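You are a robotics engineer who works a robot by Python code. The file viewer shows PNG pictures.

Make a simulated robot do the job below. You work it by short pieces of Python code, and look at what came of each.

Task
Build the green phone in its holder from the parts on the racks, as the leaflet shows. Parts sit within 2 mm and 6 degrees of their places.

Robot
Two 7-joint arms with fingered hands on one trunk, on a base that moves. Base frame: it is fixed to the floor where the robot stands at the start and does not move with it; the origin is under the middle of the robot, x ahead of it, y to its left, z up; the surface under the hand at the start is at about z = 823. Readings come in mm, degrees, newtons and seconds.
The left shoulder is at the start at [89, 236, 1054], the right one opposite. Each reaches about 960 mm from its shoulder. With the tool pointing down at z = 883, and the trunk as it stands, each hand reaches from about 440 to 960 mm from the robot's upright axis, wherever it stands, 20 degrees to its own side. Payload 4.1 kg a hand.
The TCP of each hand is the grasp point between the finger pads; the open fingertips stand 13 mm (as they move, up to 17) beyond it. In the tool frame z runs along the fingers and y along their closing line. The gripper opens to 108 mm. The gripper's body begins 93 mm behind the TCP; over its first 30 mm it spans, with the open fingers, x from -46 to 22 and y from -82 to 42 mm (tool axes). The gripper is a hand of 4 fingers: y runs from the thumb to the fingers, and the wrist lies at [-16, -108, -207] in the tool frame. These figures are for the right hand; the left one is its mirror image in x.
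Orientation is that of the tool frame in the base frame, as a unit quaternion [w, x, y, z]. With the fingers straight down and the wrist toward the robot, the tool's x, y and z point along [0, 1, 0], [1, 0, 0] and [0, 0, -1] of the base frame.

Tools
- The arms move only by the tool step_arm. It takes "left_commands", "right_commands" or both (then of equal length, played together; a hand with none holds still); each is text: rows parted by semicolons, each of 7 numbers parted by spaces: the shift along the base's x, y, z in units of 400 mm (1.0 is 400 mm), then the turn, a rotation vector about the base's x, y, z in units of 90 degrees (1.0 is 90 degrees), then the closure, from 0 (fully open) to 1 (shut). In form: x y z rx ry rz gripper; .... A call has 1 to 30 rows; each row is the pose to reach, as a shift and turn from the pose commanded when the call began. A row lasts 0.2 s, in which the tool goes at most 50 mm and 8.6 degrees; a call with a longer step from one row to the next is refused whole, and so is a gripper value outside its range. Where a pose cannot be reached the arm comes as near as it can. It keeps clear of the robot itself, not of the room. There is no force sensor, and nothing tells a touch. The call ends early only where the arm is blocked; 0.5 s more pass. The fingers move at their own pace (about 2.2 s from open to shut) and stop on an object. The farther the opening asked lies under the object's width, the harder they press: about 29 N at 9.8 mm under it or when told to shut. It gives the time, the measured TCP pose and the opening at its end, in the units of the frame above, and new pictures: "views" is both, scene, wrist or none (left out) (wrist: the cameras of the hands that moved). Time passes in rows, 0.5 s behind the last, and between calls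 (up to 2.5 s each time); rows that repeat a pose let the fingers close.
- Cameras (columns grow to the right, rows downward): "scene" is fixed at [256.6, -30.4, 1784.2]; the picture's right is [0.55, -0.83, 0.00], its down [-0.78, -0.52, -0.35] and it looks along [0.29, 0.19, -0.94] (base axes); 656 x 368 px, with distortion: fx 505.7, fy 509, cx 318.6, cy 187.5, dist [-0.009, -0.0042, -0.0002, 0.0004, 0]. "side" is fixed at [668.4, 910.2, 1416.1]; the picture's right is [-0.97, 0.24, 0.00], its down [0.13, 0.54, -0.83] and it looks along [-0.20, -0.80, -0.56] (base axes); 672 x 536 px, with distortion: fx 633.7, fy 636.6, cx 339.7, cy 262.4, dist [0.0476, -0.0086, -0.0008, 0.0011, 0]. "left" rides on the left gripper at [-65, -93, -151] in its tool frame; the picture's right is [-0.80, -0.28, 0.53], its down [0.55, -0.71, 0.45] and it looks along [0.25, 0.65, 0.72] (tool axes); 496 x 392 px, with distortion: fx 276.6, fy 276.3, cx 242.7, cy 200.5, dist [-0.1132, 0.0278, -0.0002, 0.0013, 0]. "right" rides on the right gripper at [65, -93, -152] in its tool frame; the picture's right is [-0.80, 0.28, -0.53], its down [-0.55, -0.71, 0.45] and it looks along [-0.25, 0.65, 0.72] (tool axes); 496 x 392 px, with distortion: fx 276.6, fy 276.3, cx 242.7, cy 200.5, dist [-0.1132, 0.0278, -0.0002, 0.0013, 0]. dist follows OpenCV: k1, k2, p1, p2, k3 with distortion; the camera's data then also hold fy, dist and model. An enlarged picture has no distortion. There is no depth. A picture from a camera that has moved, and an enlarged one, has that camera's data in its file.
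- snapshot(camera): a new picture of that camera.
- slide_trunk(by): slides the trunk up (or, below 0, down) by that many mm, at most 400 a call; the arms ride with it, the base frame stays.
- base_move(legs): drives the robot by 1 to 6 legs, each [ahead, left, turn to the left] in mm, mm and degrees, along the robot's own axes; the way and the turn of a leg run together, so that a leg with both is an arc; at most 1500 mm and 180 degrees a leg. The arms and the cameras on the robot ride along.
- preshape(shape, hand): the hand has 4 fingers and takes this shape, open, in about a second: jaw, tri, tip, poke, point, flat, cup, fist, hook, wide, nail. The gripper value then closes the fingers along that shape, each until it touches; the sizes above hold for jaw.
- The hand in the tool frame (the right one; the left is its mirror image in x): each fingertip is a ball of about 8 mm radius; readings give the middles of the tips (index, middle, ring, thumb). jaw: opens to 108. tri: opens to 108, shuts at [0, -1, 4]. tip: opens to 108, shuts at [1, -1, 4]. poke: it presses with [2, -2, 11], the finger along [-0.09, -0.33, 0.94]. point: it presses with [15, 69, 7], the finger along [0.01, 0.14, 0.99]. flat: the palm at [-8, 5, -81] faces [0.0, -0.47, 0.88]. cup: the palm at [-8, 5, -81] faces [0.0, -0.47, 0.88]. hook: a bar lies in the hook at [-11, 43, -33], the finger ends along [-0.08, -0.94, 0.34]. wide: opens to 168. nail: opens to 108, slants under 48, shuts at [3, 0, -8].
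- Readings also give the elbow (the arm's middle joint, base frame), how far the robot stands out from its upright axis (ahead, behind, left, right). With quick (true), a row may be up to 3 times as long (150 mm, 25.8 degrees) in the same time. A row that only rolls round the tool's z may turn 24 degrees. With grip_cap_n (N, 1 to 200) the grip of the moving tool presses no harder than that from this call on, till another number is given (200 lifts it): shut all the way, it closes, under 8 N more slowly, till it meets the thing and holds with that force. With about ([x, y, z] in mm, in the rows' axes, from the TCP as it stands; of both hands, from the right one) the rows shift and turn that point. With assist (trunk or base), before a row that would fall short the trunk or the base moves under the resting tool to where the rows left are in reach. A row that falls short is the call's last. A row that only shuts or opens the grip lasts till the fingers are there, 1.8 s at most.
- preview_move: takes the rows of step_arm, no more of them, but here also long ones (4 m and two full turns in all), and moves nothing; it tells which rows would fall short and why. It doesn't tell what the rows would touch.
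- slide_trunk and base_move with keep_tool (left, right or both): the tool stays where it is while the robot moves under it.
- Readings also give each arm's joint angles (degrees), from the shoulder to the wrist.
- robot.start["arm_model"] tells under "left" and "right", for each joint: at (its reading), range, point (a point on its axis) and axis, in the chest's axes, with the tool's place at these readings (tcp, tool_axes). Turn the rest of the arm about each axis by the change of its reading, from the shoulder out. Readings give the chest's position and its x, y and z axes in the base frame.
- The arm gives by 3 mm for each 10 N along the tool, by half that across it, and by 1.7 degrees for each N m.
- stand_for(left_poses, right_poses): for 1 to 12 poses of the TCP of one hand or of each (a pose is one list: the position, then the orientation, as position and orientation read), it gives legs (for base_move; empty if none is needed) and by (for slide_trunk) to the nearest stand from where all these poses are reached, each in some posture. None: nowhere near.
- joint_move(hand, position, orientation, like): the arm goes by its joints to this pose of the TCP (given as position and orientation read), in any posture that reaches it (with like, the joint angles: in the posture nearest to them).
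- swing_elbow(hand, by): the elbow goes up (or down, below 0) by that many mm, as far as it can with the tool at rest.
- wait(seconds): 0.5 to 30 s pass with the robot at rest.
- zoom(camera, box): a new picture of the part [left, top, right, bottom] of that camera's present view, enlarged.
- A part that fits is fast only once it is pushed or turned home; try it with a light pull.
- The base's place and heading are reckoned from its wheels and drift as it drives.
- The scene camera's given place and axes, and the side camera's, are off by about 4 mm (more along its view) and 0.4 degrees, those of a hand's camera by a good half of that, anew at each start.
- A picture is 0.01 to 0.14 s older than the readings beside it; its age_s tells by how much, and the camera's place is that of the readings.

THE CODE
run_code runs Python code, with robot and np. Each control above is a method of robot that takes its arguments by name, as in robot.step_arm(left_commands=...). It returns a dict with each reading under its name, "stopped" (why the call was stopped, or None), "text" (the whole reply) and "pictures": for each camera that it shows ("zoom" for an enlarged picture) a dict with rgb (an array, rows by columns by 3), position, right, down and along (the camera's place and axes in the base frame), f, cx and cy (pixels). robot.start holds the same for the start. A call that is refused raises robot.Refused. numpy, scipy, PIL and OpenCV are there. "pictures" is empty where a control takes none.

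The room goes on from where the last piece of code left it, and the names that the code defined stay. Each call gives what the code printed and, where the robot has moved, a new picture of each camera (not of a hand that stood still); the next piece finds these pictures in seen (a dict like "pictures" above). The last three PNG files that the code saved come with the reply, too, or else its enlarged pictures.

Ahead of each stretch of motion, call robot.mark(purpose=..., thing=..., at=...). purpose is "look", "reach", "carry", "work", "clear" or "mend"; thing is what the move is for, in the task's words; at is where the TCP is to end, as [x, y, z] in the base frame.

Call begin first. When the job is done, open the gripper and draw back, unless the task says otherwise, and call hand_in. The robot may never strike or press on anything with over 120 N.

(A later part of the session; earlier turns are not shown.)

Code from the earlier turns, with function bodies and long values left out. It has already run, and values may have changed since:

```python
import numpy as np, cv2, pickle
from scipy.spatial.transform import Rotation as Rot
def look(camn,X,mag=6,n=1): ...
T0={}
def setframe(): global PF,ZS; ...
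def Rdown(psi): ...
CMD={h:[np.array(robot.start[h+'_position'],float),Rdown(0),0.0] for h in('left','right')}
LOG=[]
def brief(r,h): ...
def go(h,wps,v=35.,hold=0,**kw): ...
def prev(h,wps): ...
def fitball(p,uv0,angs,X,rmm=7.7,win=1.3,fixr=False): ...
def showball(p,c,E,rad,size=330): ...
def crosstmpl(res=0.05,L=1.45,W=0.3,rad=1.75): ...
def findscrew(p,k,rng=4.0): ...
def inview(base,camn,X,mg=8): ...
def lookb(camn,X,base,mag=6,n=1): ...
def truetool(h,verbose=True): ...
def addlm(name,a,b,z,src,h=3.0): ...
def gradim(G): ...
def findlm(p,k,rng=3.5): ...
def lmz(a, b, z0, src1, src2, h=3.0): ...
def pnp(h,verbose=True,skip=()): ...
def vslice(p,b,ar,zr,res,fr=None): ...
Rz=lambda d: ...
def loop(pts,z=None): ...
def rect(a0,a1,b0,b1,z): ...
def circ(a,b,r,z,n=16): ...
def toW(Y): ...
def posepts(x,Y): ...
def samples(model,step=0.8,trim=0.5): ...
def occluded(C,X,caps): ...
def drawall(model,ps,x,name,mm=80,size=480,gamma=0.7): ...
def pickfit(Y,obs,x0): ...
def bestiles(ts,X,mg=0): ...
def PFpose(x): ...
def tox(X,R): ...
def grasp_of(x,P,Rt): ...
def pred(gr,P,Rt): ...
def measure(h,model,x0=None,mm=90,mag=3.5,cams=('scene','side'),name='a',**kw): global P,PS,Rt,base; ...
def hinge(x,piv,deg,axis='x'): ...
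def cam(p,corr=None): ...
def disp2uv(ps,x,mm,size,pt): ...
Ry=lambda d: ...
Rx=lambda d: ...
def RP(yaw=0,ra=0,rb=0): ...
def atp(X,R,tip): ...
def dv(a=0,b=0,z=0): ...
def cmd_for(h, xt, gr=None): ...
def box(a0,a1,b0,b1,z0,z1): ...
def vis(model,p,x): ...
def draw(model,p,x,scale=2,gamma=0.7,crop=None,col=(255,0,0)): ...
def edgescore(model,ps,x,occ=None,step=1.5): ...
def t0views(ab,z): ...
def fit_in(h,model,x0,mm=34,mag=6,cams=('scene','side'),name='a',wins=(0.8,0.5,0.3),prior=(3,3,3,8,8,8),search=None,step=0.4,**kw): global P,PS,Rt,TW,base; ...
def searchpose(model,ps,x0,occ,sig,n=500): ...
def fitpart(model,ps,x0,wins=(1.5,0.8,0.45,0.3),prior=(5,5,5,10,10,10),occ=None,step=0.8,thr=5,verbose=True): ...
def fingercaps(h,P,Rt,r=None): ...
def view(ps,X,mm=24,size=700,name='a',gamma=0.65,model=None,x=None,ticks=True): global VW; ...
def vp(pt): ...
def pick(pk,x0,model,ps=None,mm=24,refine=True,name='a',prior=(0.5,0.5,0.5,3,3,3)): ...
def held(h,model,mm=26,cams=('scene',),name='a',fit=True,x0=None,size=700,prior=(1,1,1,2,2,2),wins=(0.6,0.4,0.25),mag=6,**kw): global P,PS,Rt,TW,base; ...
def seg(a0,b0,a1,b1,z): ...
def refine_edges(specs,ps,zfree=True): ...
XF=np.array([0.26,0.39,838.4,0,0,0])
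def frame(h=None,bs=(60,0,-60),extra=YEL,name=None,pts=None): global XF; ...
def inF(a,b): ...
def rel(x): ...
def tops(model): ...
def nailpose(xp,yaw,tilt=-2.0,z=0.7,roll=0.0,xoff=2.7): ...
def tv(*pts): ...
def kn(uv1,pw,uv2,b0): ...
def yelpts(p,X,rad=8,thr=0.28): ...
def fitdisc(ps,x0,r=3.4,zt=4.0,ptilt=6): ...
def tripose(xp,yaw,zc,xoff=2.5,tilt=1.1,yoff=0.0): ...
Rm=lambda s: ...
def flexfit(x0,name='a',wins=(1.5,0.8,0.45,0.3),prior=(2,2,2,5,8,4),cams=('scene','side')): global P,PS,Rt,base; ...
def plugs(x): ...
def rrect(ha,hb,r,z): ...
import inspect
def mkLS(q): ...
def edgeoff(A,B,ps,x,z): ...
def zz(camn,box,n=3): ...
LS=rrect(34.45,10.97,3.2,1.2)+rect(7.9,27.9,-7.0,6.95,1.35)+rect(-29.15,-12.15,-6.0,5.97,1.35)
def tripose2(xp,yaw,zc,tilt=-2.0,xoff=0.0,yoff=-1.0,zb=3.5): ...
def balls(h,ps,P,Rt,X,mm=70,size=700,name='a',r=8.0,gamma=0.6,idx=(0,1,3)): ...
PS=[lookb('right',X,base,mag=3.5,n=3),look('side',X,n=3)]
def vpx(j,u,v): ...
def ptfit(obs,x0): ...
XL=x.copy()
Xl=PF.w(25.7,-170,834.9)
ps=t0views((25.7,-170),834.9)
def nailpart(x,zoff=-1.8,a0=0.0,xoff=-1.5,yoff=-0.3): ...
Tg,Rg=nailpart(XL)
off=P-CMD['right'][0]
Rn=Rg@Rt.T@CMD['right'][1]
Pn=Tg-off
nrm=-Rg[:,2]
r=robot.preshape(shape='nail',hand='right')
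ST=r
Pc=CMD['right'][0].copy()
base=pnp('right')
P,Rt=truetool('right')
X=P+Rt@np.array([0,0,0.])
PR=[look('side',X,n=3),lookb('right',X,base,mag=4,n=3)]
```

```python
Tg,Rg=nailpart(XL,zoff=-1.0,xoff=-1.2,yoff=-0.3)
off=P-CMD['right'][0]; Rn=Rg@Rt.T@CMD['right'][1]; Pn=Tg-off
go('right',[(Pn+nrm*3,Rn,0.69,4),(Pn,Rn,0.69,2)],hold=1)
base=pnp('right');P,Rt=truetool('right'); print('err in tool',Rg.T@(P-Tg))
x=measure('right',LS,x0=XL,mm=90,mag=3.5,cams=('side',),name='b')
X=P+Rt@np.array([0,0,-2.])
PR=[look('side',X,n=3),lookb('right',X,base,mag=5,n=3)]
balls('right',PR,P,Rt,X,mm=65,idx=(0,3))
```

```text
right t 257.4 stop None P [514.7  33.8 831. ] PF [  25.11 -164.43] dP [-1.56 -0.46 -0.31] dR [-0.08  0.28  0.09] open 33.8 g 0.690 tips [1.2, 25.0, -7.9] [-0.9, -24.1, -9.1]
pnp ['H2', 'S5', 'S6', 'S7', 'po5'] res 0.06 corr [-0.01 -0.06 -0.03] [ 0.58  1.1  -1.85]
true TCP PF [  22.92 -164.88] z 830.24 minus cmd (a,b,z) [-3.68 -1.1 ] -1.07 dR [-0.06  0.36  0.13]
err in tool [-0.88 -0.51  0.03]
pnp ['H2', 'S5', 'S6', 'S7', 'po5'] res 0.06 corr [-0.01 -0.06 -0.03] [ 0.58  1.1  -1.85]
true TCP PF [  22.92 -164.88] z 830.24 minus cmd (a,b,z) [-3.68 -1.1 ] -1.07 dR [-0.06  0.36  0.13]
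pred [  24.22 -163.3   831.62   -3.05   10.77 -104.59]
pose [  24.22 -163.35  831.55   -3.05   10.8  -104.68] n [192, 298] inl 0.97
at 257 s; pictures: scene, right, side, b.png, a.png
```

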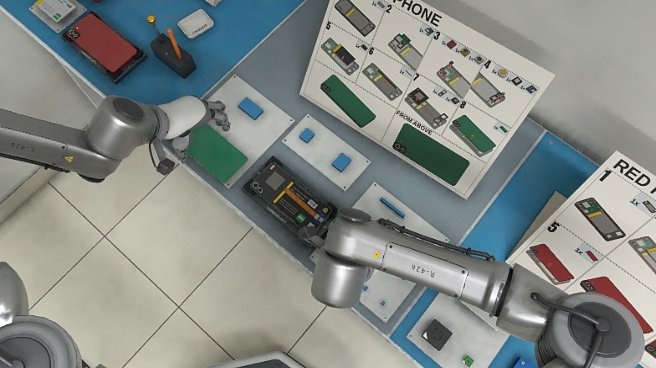

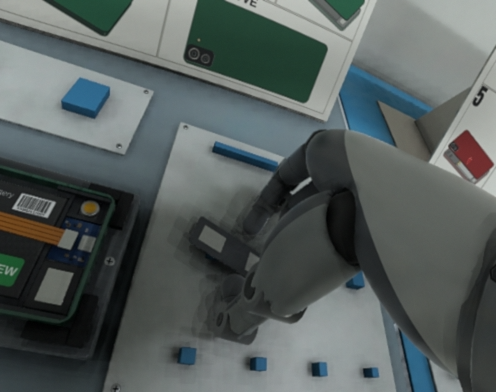

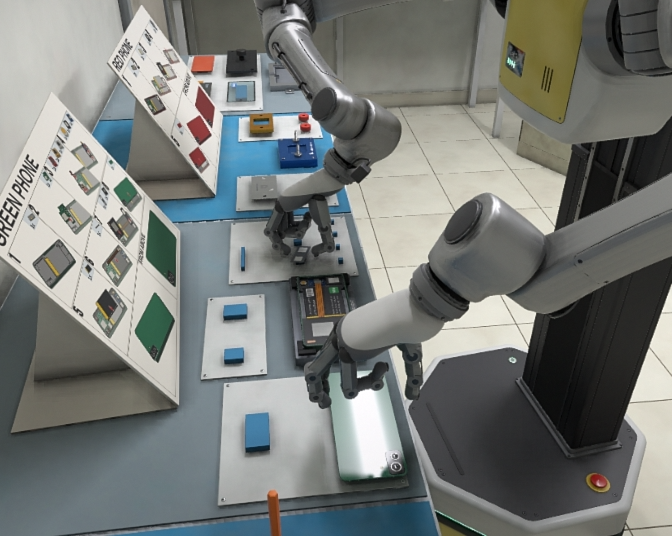

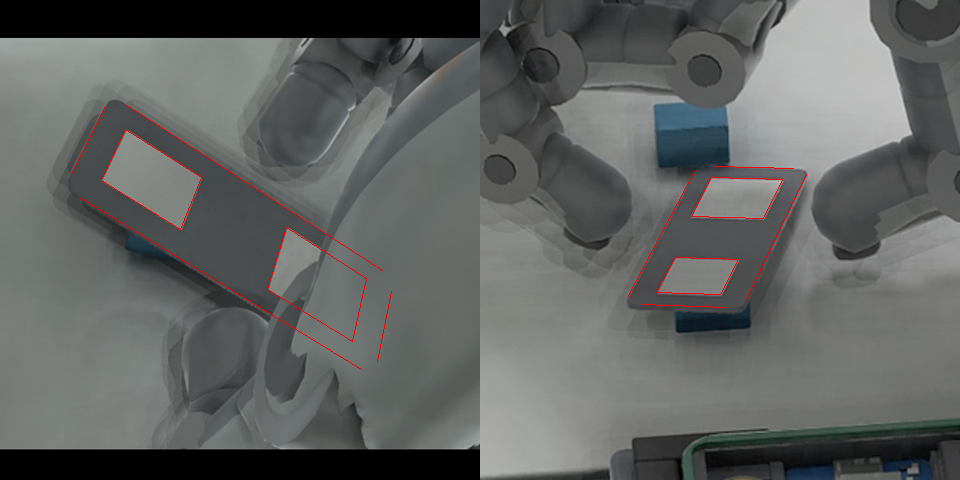

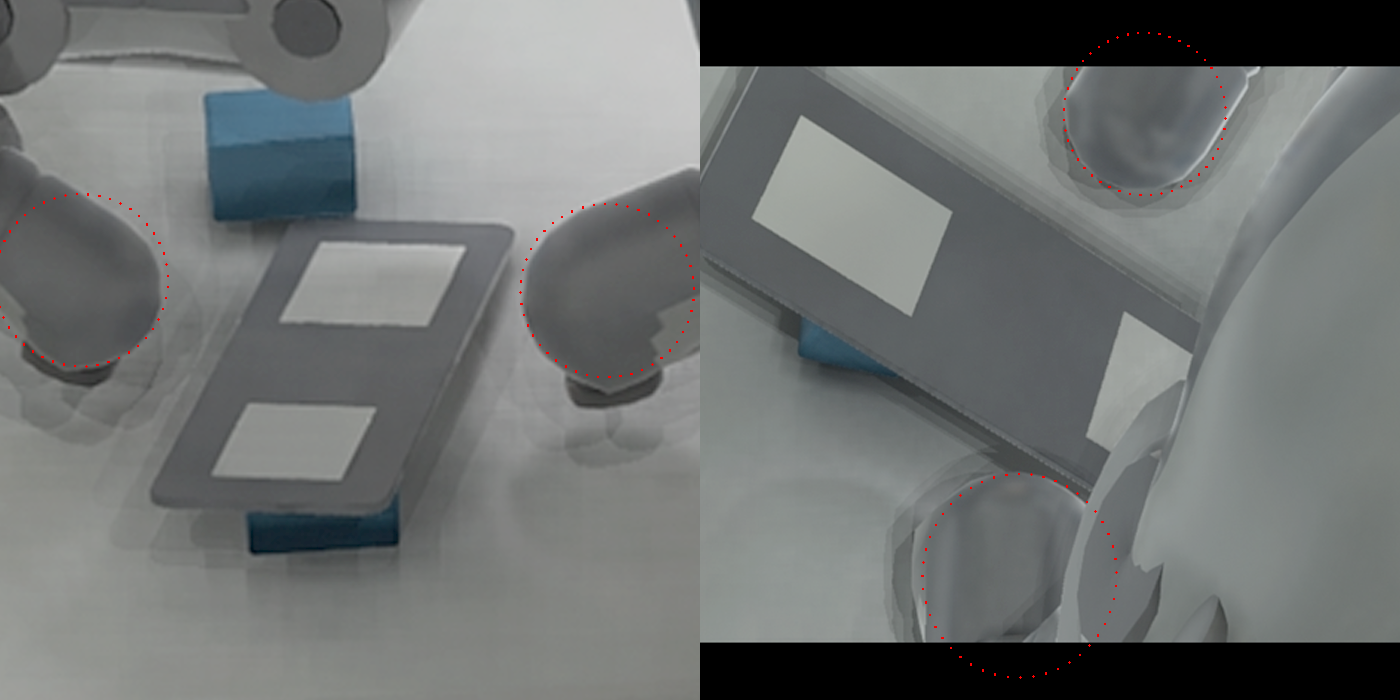

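```python
Pc=CMD['right'][0]+Rg@np.array([0.4,0.4,0])
go('right',[(Pc,None,0.8),(None,None,1.0),(None,None,1.0),(None,None,1.0)],grip_cap_n=5)
x=measure('right',LS,x0=XL,mm=90,mag=3.5,cams=('side',),name='b')
G2=grasp_of(x,P,Rt); print(G2[0])
X=P+Rt@np.array([0,0,-2.])
PR=[look('side',X,n=3),lookb('right',X,base,mag=5,n=3)]
balls('right',PR,P,Rt,X,mm=55,idx=(0,3))
```

```text
right t 259.7 stop None P [514.5  34.1 832.1] PF [  24.87 -164.16] dP [-2.28 -0.38  0.72] dR [-0.02  0.17  0.24] open 13.6 g 1.000 tips [2.7, 13.9, -8.3] [0.8, -14.9, -8.7]
pnp ['H2', 'S5', 'S6', 'S7', 'po5'] res 0.06 corr [-0.07 -0.03 -0.1 ] [-0.42  0.5  -0.23]
true TCP PF [  22.92 -164.01] z 831.05 minus cmd (a,b,z) [-4.16 -0.51] -0.33 dR [-0.03  0.34  0.12]
pred [  24.22 -163.3   831.62   -3.05   10.77 -104.59]
pose [  24.28 -162.8   831.83   -2.95    9.75 -104.62] n [150, 202] inl 0.93
[ 1.63  1.01 -0.5 ]
at 260 s; pictures: scene, right, side, b.png, a.png
```

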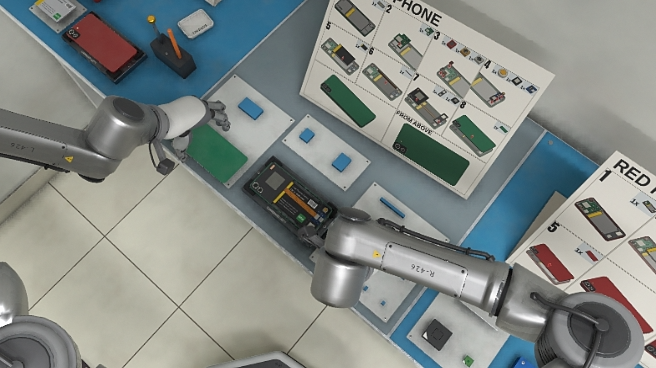

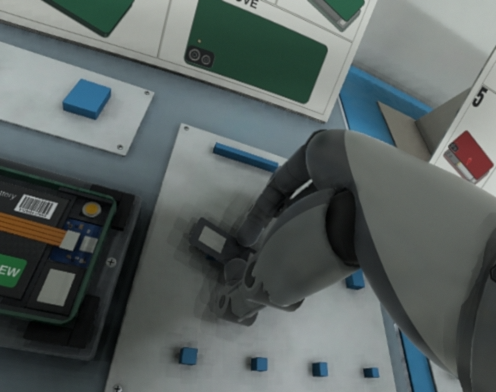

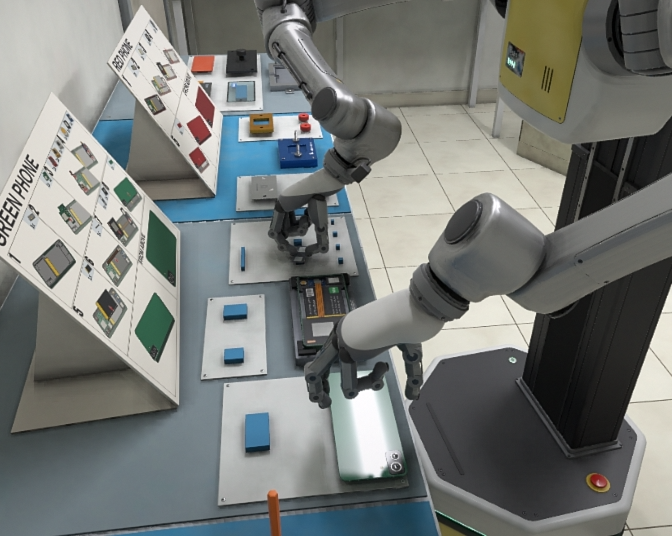

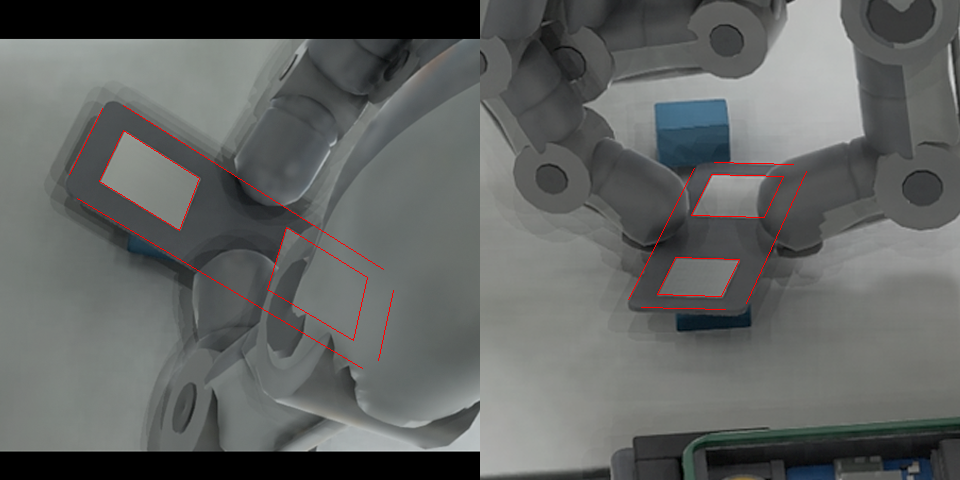

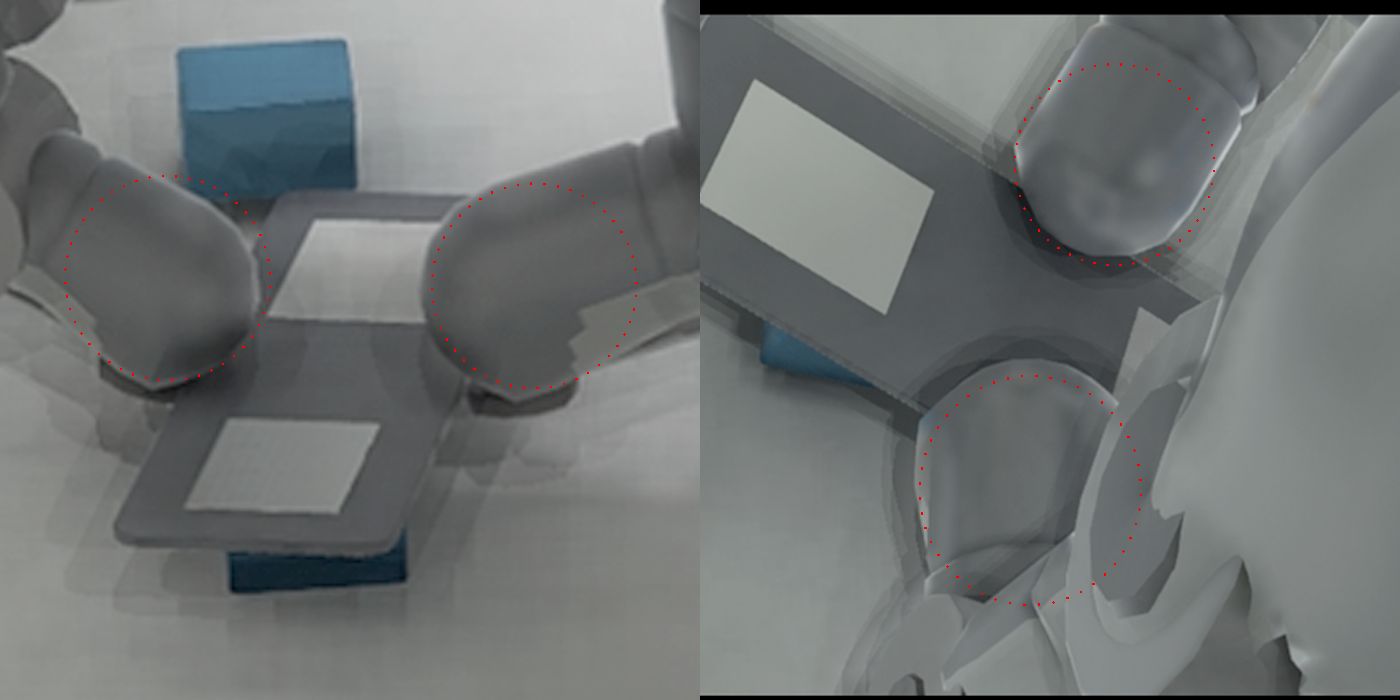

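```python
GR=G2
Pc=CMD['right'][0].copy()
go('right',[(Pc+nrm*2,None,1.0,0.7),(Pc+nrm*6,None,1.0,2)],hold=2)
x=measure('right',LS,mm=90,mag=3.5,cams=('side',),name='b')
G2=grasp_of(x,P,Rt); print(G2[0],np.degrees(Rot.from_matrix(G2[1]@GR[1].T).as_rotvec()))
```

```text
right t 261.6 stop None P [513.9  32.1 837.4] PF [  24.53 -166.22] dP [-2.56 -1.29  0.13] dR [-0.11  0.13  0.08] open 6.9 g 1.000 tips [2.2, 10.3, -9.1] [2.0, -11.0, -9.3]
pnp ['H2', 'S5', 'S6', 'S7', 'po5'] res 0.07 corr [-0.18 -0.07 -0.07] [ 1.36  1.37 -0.26]
true TCP PF [  23.62 -165.98] z 836.54 minus cmd (a,b,z) [-3.29 -1.37] -0.73 dR [-0.05  0.38  0.12]
pred [  24.98 -164.77  837.32   -2.98    9.72 -104.63]
pose [  25.25 -164.13  837.46   -0.69    9.23 -108.37] n [83, 57] inl 0.74
[ 2.33  1.11 -0.51] [-2.96 -0.5   3.63]
at 262 s; pictures: scene, right, side, b.png
```

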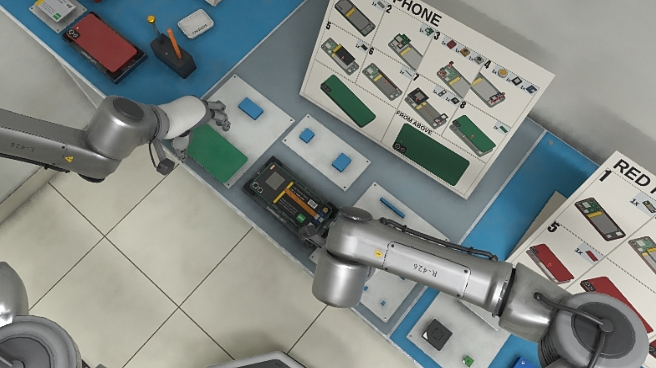

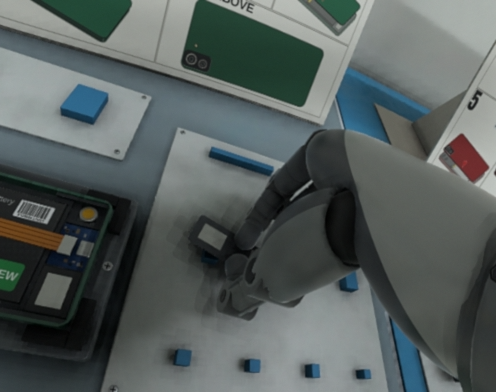

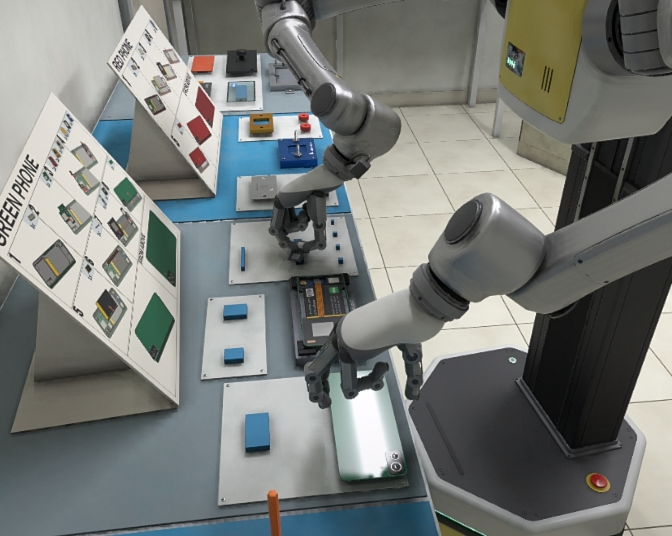

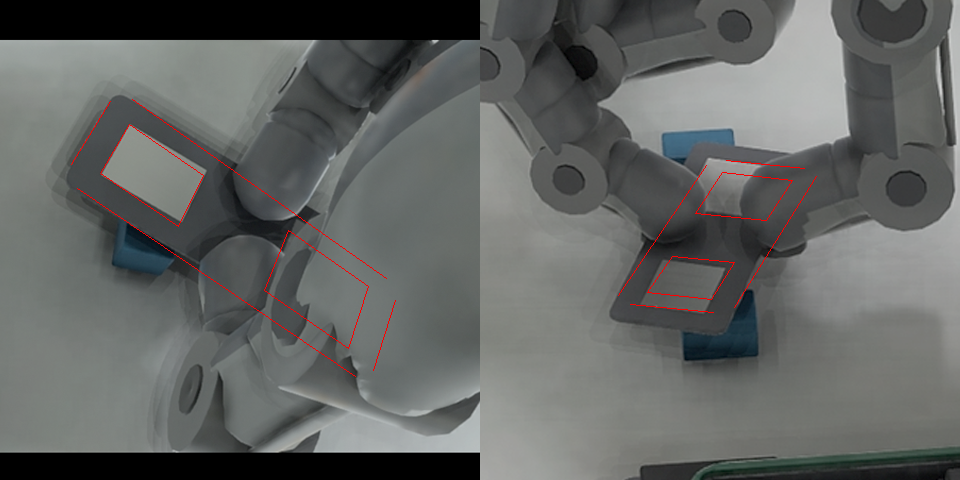

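```python
X=PFpose(x)[0]
view(PS,X,mm=85,size=750,name='b',gamma=0.6)
occ=fingercaps('right',P,Rt)
for ry in(0,3,-3):
  for yw in(-106,-109):
    xx=fitpart(LS,PS,[25.5,-164,837.2,-1,ry,yw],wins=(3,2,1.2,0.8,0.45,0.3),occ=occ)
```

```text
pose [  27.29 -165.17  837.32    2.33    3.8  -107.07] n [142, 171] inl 0.90
pose [  27.29 -165.17  837.32    2.36    3.81 -107.06] n [142, 172] inl 0.90
pose [  27.3  -165.17  837.32    2.33    3.8  -107.06] n [142, 171] inl 0.89
pose [  27.29 -165.17  837.32    2.36    3.8  -107.07] n [143, 171] inl 0.89
pose [  24.77 -164.66  836.8     5.38   -4.64 -104.65] n [64, 82] inl 0.62
pose [  27.32 -165.24  837.16    3.76   -3.88 -110.59] n [93, 137] inl 0.70
at 262 s; pictures: b.png
```

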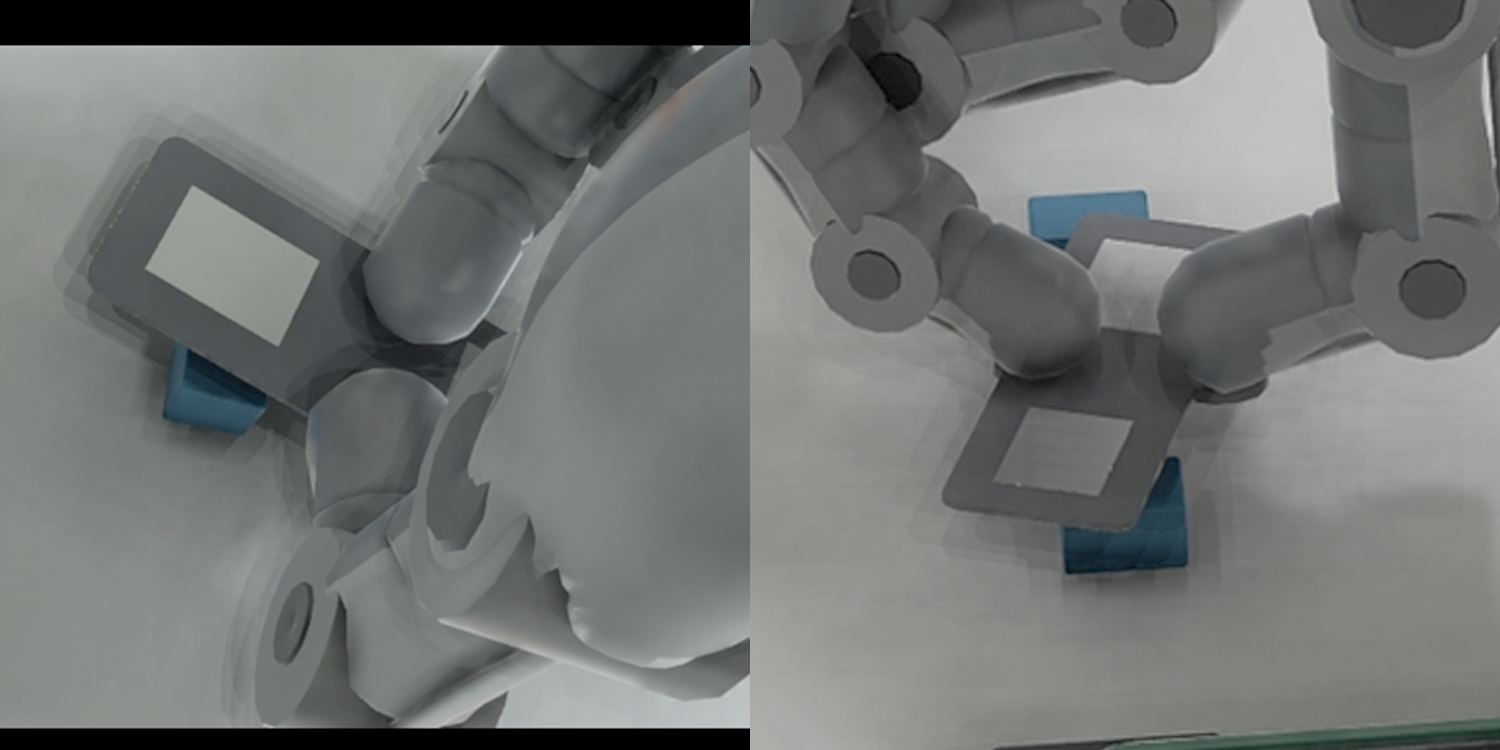

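```python
x=fitpart(LS,PS,[27.29,-165.17,837.32,2.36,3.8,-107.07],occ=occ)
GR=grasp_of(x,P,Rt); print(GR[0]); print(GR[1])
Xp,Rp_=PFpose(x)
for i in(0,3):
    c=P+Rt@np.array(ST['right_fingertips'][i]); print('ball',i,'in part frame',Rp_.T@(c-Xp))
X=P+Rt@np.array([0,0,-2.])
PR=[look('side',X,mag=6,n=4),lookb('right',X,base,mag=6,n=4)]
balls('right',PR,P,Rt,X,mm=45,idx=(0,3),gamma=0.5)
```

```text
pose [  27.28 -165.17  837.32    2.33    3.81 -107.09] n [141, 173] inl 0.90
[ 1.82  3.34 -0.51]
[[-0.99 -0.04  0.12]
 [-0.05  1.   -0.06]
 [-0.12 -0.07 -0.99]]
ball 0 in part frame [0.32 7.5  8.13]
ball 3 in part frame [  1.55 -13.72   9.61]
at 262 s; pictures: a.png
```

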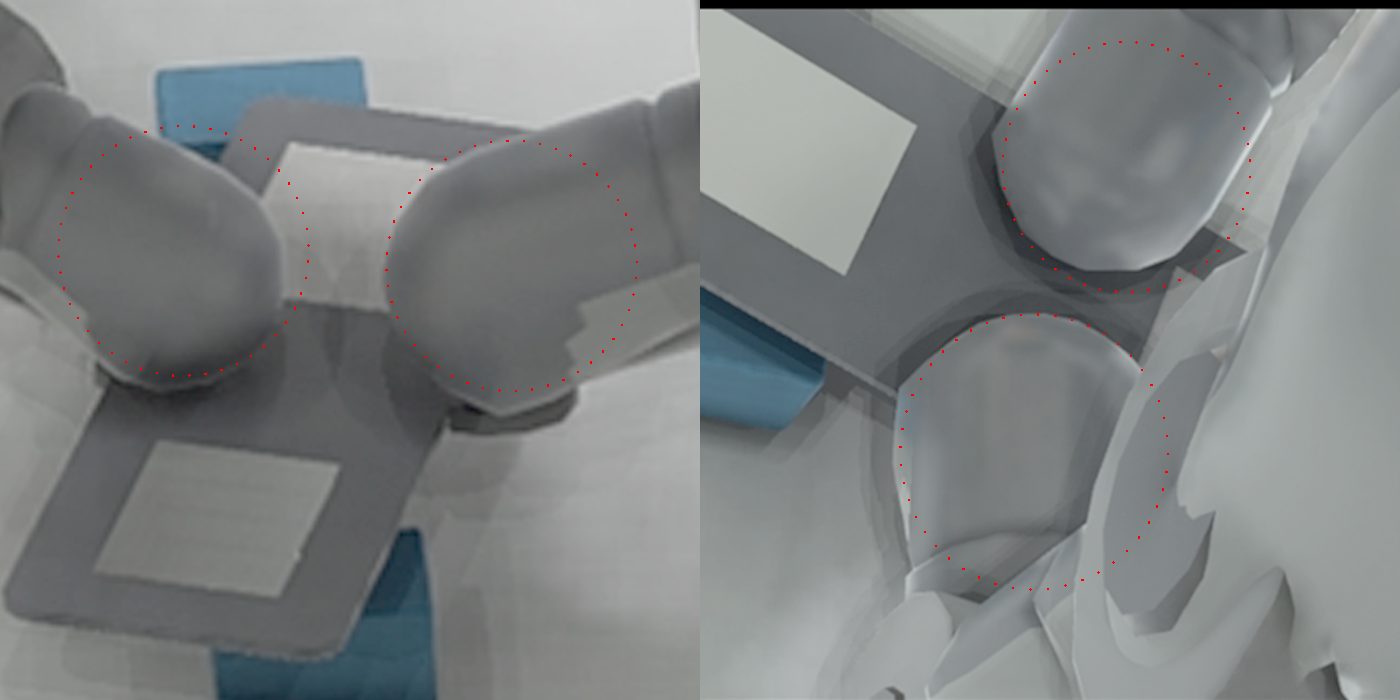

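```python
xt=[*inF(0,-66.3),845.7+10,-3.0,0,XF[5]]
Pn,Rn=cmd_for('right',xt)
Pc,Rc=CMD['right'][0].copy(),CMD['right'][1].copy()
rv=Rot.from_matrix(Rn@Rc.T).as_rotvec(); Rm=lambda s: Rot.from_rotvec(rv*s).as_matrix()@Rc
wps=[(Pc+dv(0,0,12),Rm(0.04),1.0,6),(Pc+(Pn-Pc)*[0.15,0.15,0]+dv(0,0,30),Rm(0.25),1.0),(Pn+dv(0,-15,14),Rm(0.87),1.0),(Pn,Rn,1.0,8)]
prev('right',wps)
robot.mark(purpose='carry',thing='lower shield',at=[float(v) for v in Pn-dv(0,0,10)])
go('right',wps,hold=1)
x=measure('right',LS,mm=100,mag=3.2)
G2=grasp_of(x,P,Rt); print(G2[0],np.degrees(Rot.from_matrix(G2[1]@GR[1].T).as_rotvec())); print(rel(x), ST['right_joint angles'])
```

```text
every row is in reach
right fingertips at the last pose, as now bent (base frame): [[504.0, 142.0, 864.0], [522.0, 133.0, 916.0], [540.0, 130.0, 921.0], [503.0, 121.0, 867.0]]
right t 266.3 stop None P [504.2 131.8 855.8] PF [  2.29 -68.55] dP [-2.48  0.3  -0.28] dR [0.13 0.1  0.16] open 2.2 g 1.000 tips [3.1, 6.0, -9.5] [1.9, -8.2, -9.9]
pnp ['H2', 'S0', 'S2', 'S5', 'S6', 'S9', 'tx1', 'tx2', 'tx3', 'bc1', 'pc2'] res 0.20 corr [ 0.1  -0.22 -0.12] [-2.31 -0.73 -1.72]
true TCP PF [  1.37 -69.77] z 853.91 minus cmd (a,b,z) [-3.42 -1.24] -2.17 dR [-0.19 -0.09 -0.12]
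pred [ -0.52 -66.45 854.27  -2.84   0.08  -0.2 ]
pose [ -1.19 -66.6  855.01  -1.85  -2.28  -2.25] n [47, 72, 122] inl 0.73
[ 2.59  3.14 -1.14] [-1.12 -2.19  2.16]
[ -0.79 -66.31  16.61  -1.85  -2.28  -2.28] [120.5, 2.5, -136.9, 83.4, -140.9, -22.1, -88.3]
at 266 s; pictures: scene, right, side, a.png
```

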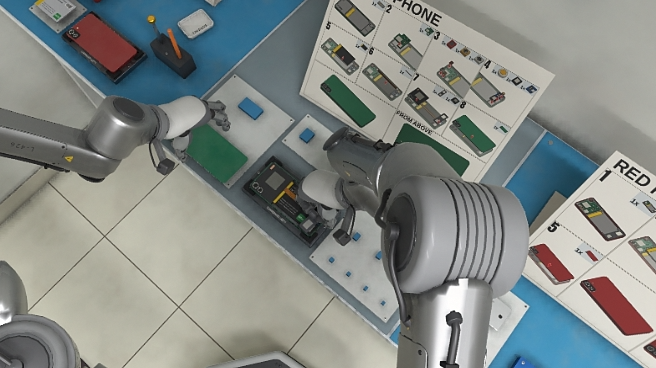

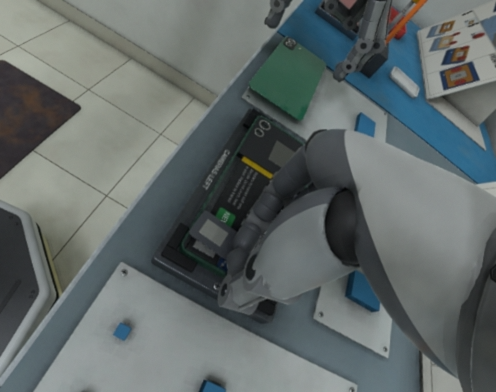

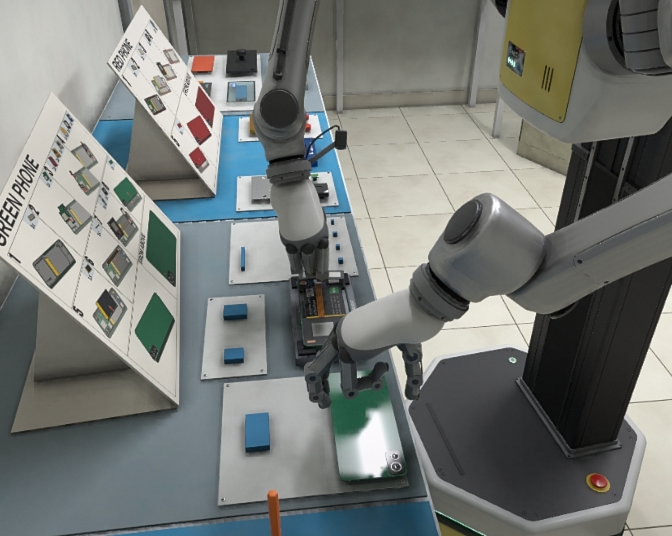

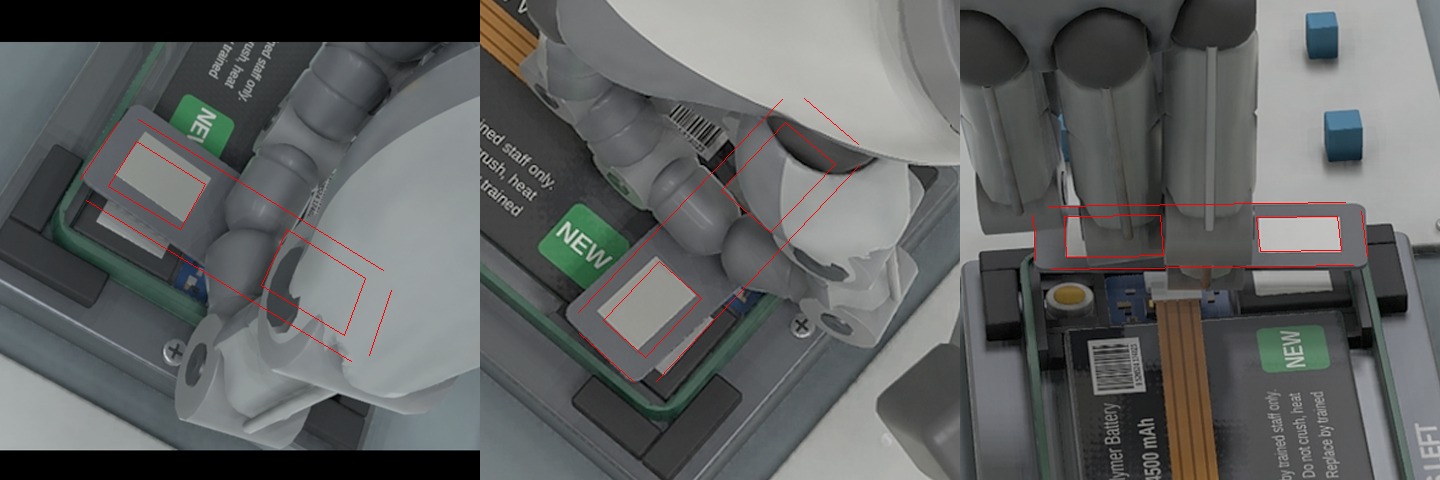

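```python
occ=fingercaps('right',P,Rt)
res=[]
for b0 in(-64,-62):
  for z0 in(854,856):
    for rx in(0,8):
        xx=fitpart(LS,PS,[-1,b0,z0,rx,0,-2],wins=(3,2,1.2,0.8,0.45,0.3),occ=occ); res.append(xx)
view(PS,PF.w(-8,-64,855),mm=75,size=620,name='b',gamma=0.55)
```

```text
pose [ -1.27 -65.9  855.54  -1.3   -0.29  -5.26] n [143, 156, 127] inl 0.82
pose [ -1.27 -65.9  855.51  -1.27  -0.22  -5.23] n [142, 156, 127] inl 0.80
pose [ -1.27 -65.91 855.53  -1.27  -0.26  -5.25] n [144, 156, 127] inl 0.80
pose [ -1.27 -65.9  855.53  -1.29  -0.26  -5.24] n [142, 157, 127] inl 0.80
pose [ -1.27 -65.9  855.52  -1.27  -0.22  -5.25] n [143, 157, 127] inl 0.81
pose [ -1.14 -65.39 853.67   5.11  -0.08  -5.33] n [100, 154, 83] inl 0.72
pose [ -1.27 -65.91 855.55  -1.3   -0.31  -5.27] n [143, 156, 127] inl 0.81
pose [ -1.27 -65.9  855.53  -1.26  -0.26  -5.25] n [144, 157, 127] inl 0.81
at 266 s; pictures: b.png
```

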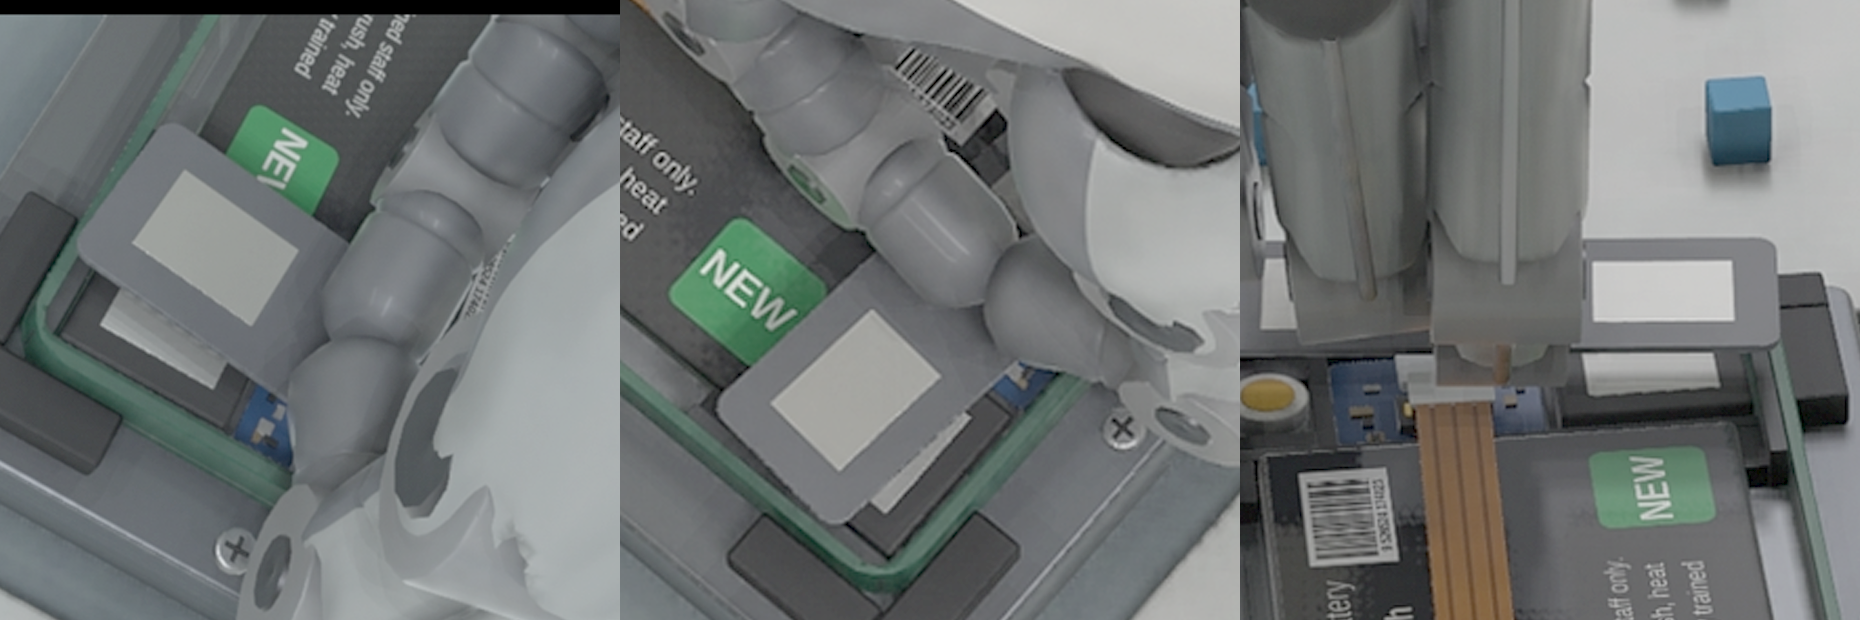

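```python
x=res[0]; GR=grasp_of(x,P,Rt); print(GR[0])
xt=[*inF(-0.06,-66.3),849.0,-2.5,0,XF[5]]
Pn,Rn=cmd_for('right',xt)
go('right',[(Pn,Rn,1.0,3.5)],hold=1,grip_cap_n=2)
def meas2(h,model,x0=None,mm=100,mag=3.2,name='a'):
    global P,Rt,PS,base
    base=pnp(h);P,Rt=truetool(h)
    if x0 is None: x0=pred(GR,P,Rt)
    X=PFpose(x0)[0]; PS=[lookb(h,X,base,mag=mag,n=2)]+[look(c,X,n=2) for c in('scene','side')]
    print('pred',np.array(x0))
    x=fitpart(model,PS,x0,wins=(3,2,1.2,0.8,0.45,0.3),occ=fingercaps(h,P,Rt)); drawall(model,PS,x,name,mm); return x
x=meas2('right',LS)
G2=grasp_of(x,P,Rt); print(G2[0],np.degrees(Rot.from_matrix(G2[1]@GR[1].T).as_rotvec())); print(rel(x))
```

```text
[ 2.71  3.78 -1.73]
right t 267.4 stop None P [507.2 130.6 849.8] PF [  5.42 -69.36] dP [-0.56 -0.3   0.2 ] dR [-0.01 -0.08 -0.22] open 0.1 g 1.000 tips [3.0, 7.5, -8.0] [2.0, -9.0, -9.3]
pnp ['H2', 'S0', 'S2', 'S5', 'S6', 'S9', 'tx1', 'tx2', 'tx3', 'bc1', 'pc2'] res 0.19 corr [-0.1  -0.19 -0.02] [-1.29 -0.29 -0.88]
true TCP PF [  2.96 -69.99] z 848.58 minus cmd (a,b,z) [-2.97 -1.  ] -1.02 dR [-0.16 -0.25 -0.32]
pred [ -0.01 -66.34 850.15  -2.46  -0.14  -0.17]
pose [ -0.18 -65.36 848.47   3.17   0.19   1.24] n [143, 166, 99] inl 0.89
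[ 2.54  4.98 -0.2 ] [-5.41 -0.56 -2.08]
[  0.23 -65.07  10.07   3.17   0.19   1.21]
at 267 s; pictures: scene, right, side, a.png
```

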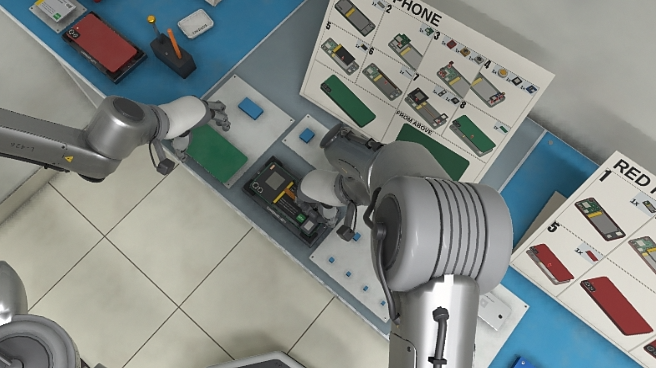

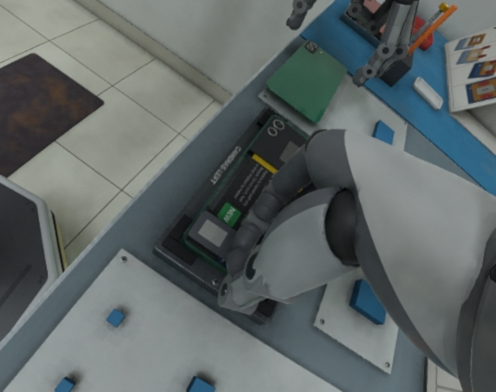

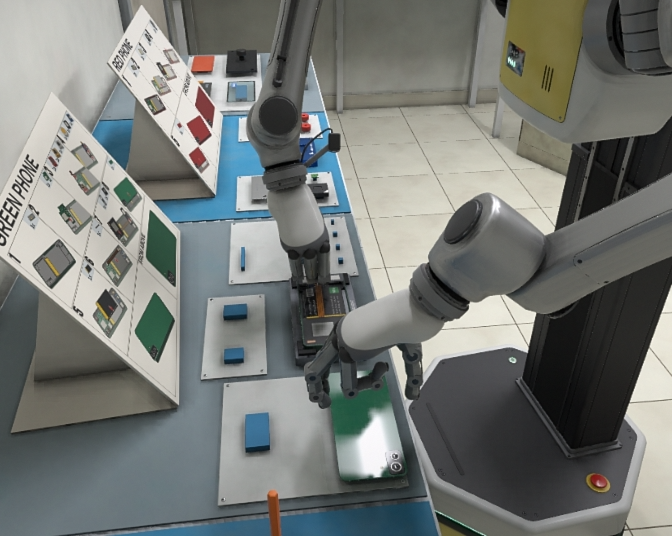

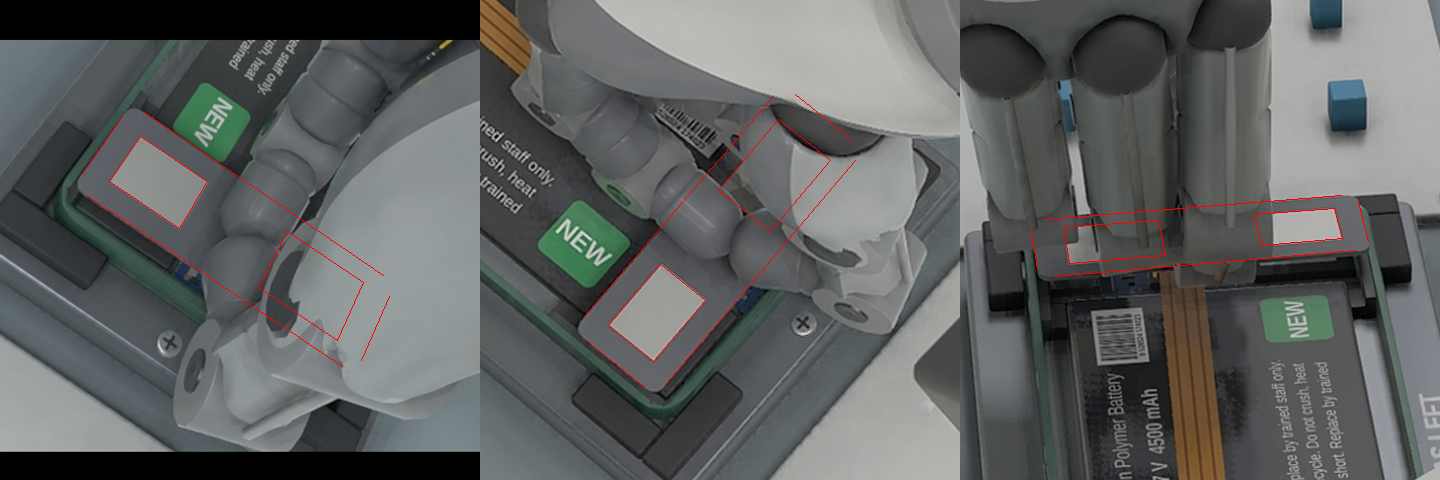

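```python
GR=G2
xt=[*inF(-0.06,-66.8),847.0,2.0,0,XF[5]]
Pn,Rn=cmd_for('right',xt)
go('right',[(Pn,Rn,1.0,1.5)],hold=1)
x=meas2('right',LS)
G2=grasp_of(x,P,Rt); print(G2[0],np.degrees(Rot.from_matrix(G2[1]@GR[1].T).as_rotvec())); 
frame('right',bs=(60,0,-60),extra=[],pts=[(-33,-20),(-25,-78),(-33,30)]); print(rel(x))
view(PS,PF.w(0,-66,848),mm=45,size=620,name='b',gamma=0.5)
```

```text
right t 268.1 stop None P [504.1 129.7 848.5] PF [  2.45 -70.65] dP [-3.05  0.52  0.26] dR [-0.03  0.26  0.12] open 0.1 g 1.000 tips [3.0, 7.5, -8.0] [2.0, -9.0, -9.3]
pnp ['H2', 'S2', 'S5', 'S6', 'S9', 'tx1', 'tx2', 'tx3', 'pc2'] res 0.17 corr [-0.37 -0.26  0.13] [-0.74  0.22 -1.13]
true TCP PF [  2.94 -71.01] z 848.07 minus cmd (a,b,z) [-2.61 -0.24] -0.17 dR [0.08 0.17 0.25]
pred [ -0.15 -66.35 847.89   2.19   0.45   0.6 ]
pose [ -0.31 -66.44 847.61   2.37   0.36   0.44] n [148, 161, 98] inl 0.76
[2.67 4.95 0.1 ] [-0.19 -0.08  0.15]
pose [ -0.31  -0.58 838.4   -0.01  -0.     0.06] n [435, 549, 329, 205, 84, 304] inl 0.86
[ -0.07 -65.86   9.21   2.37   0.36   0.38]
at 268 s; pictures: scene, side, a.png, b.png
```

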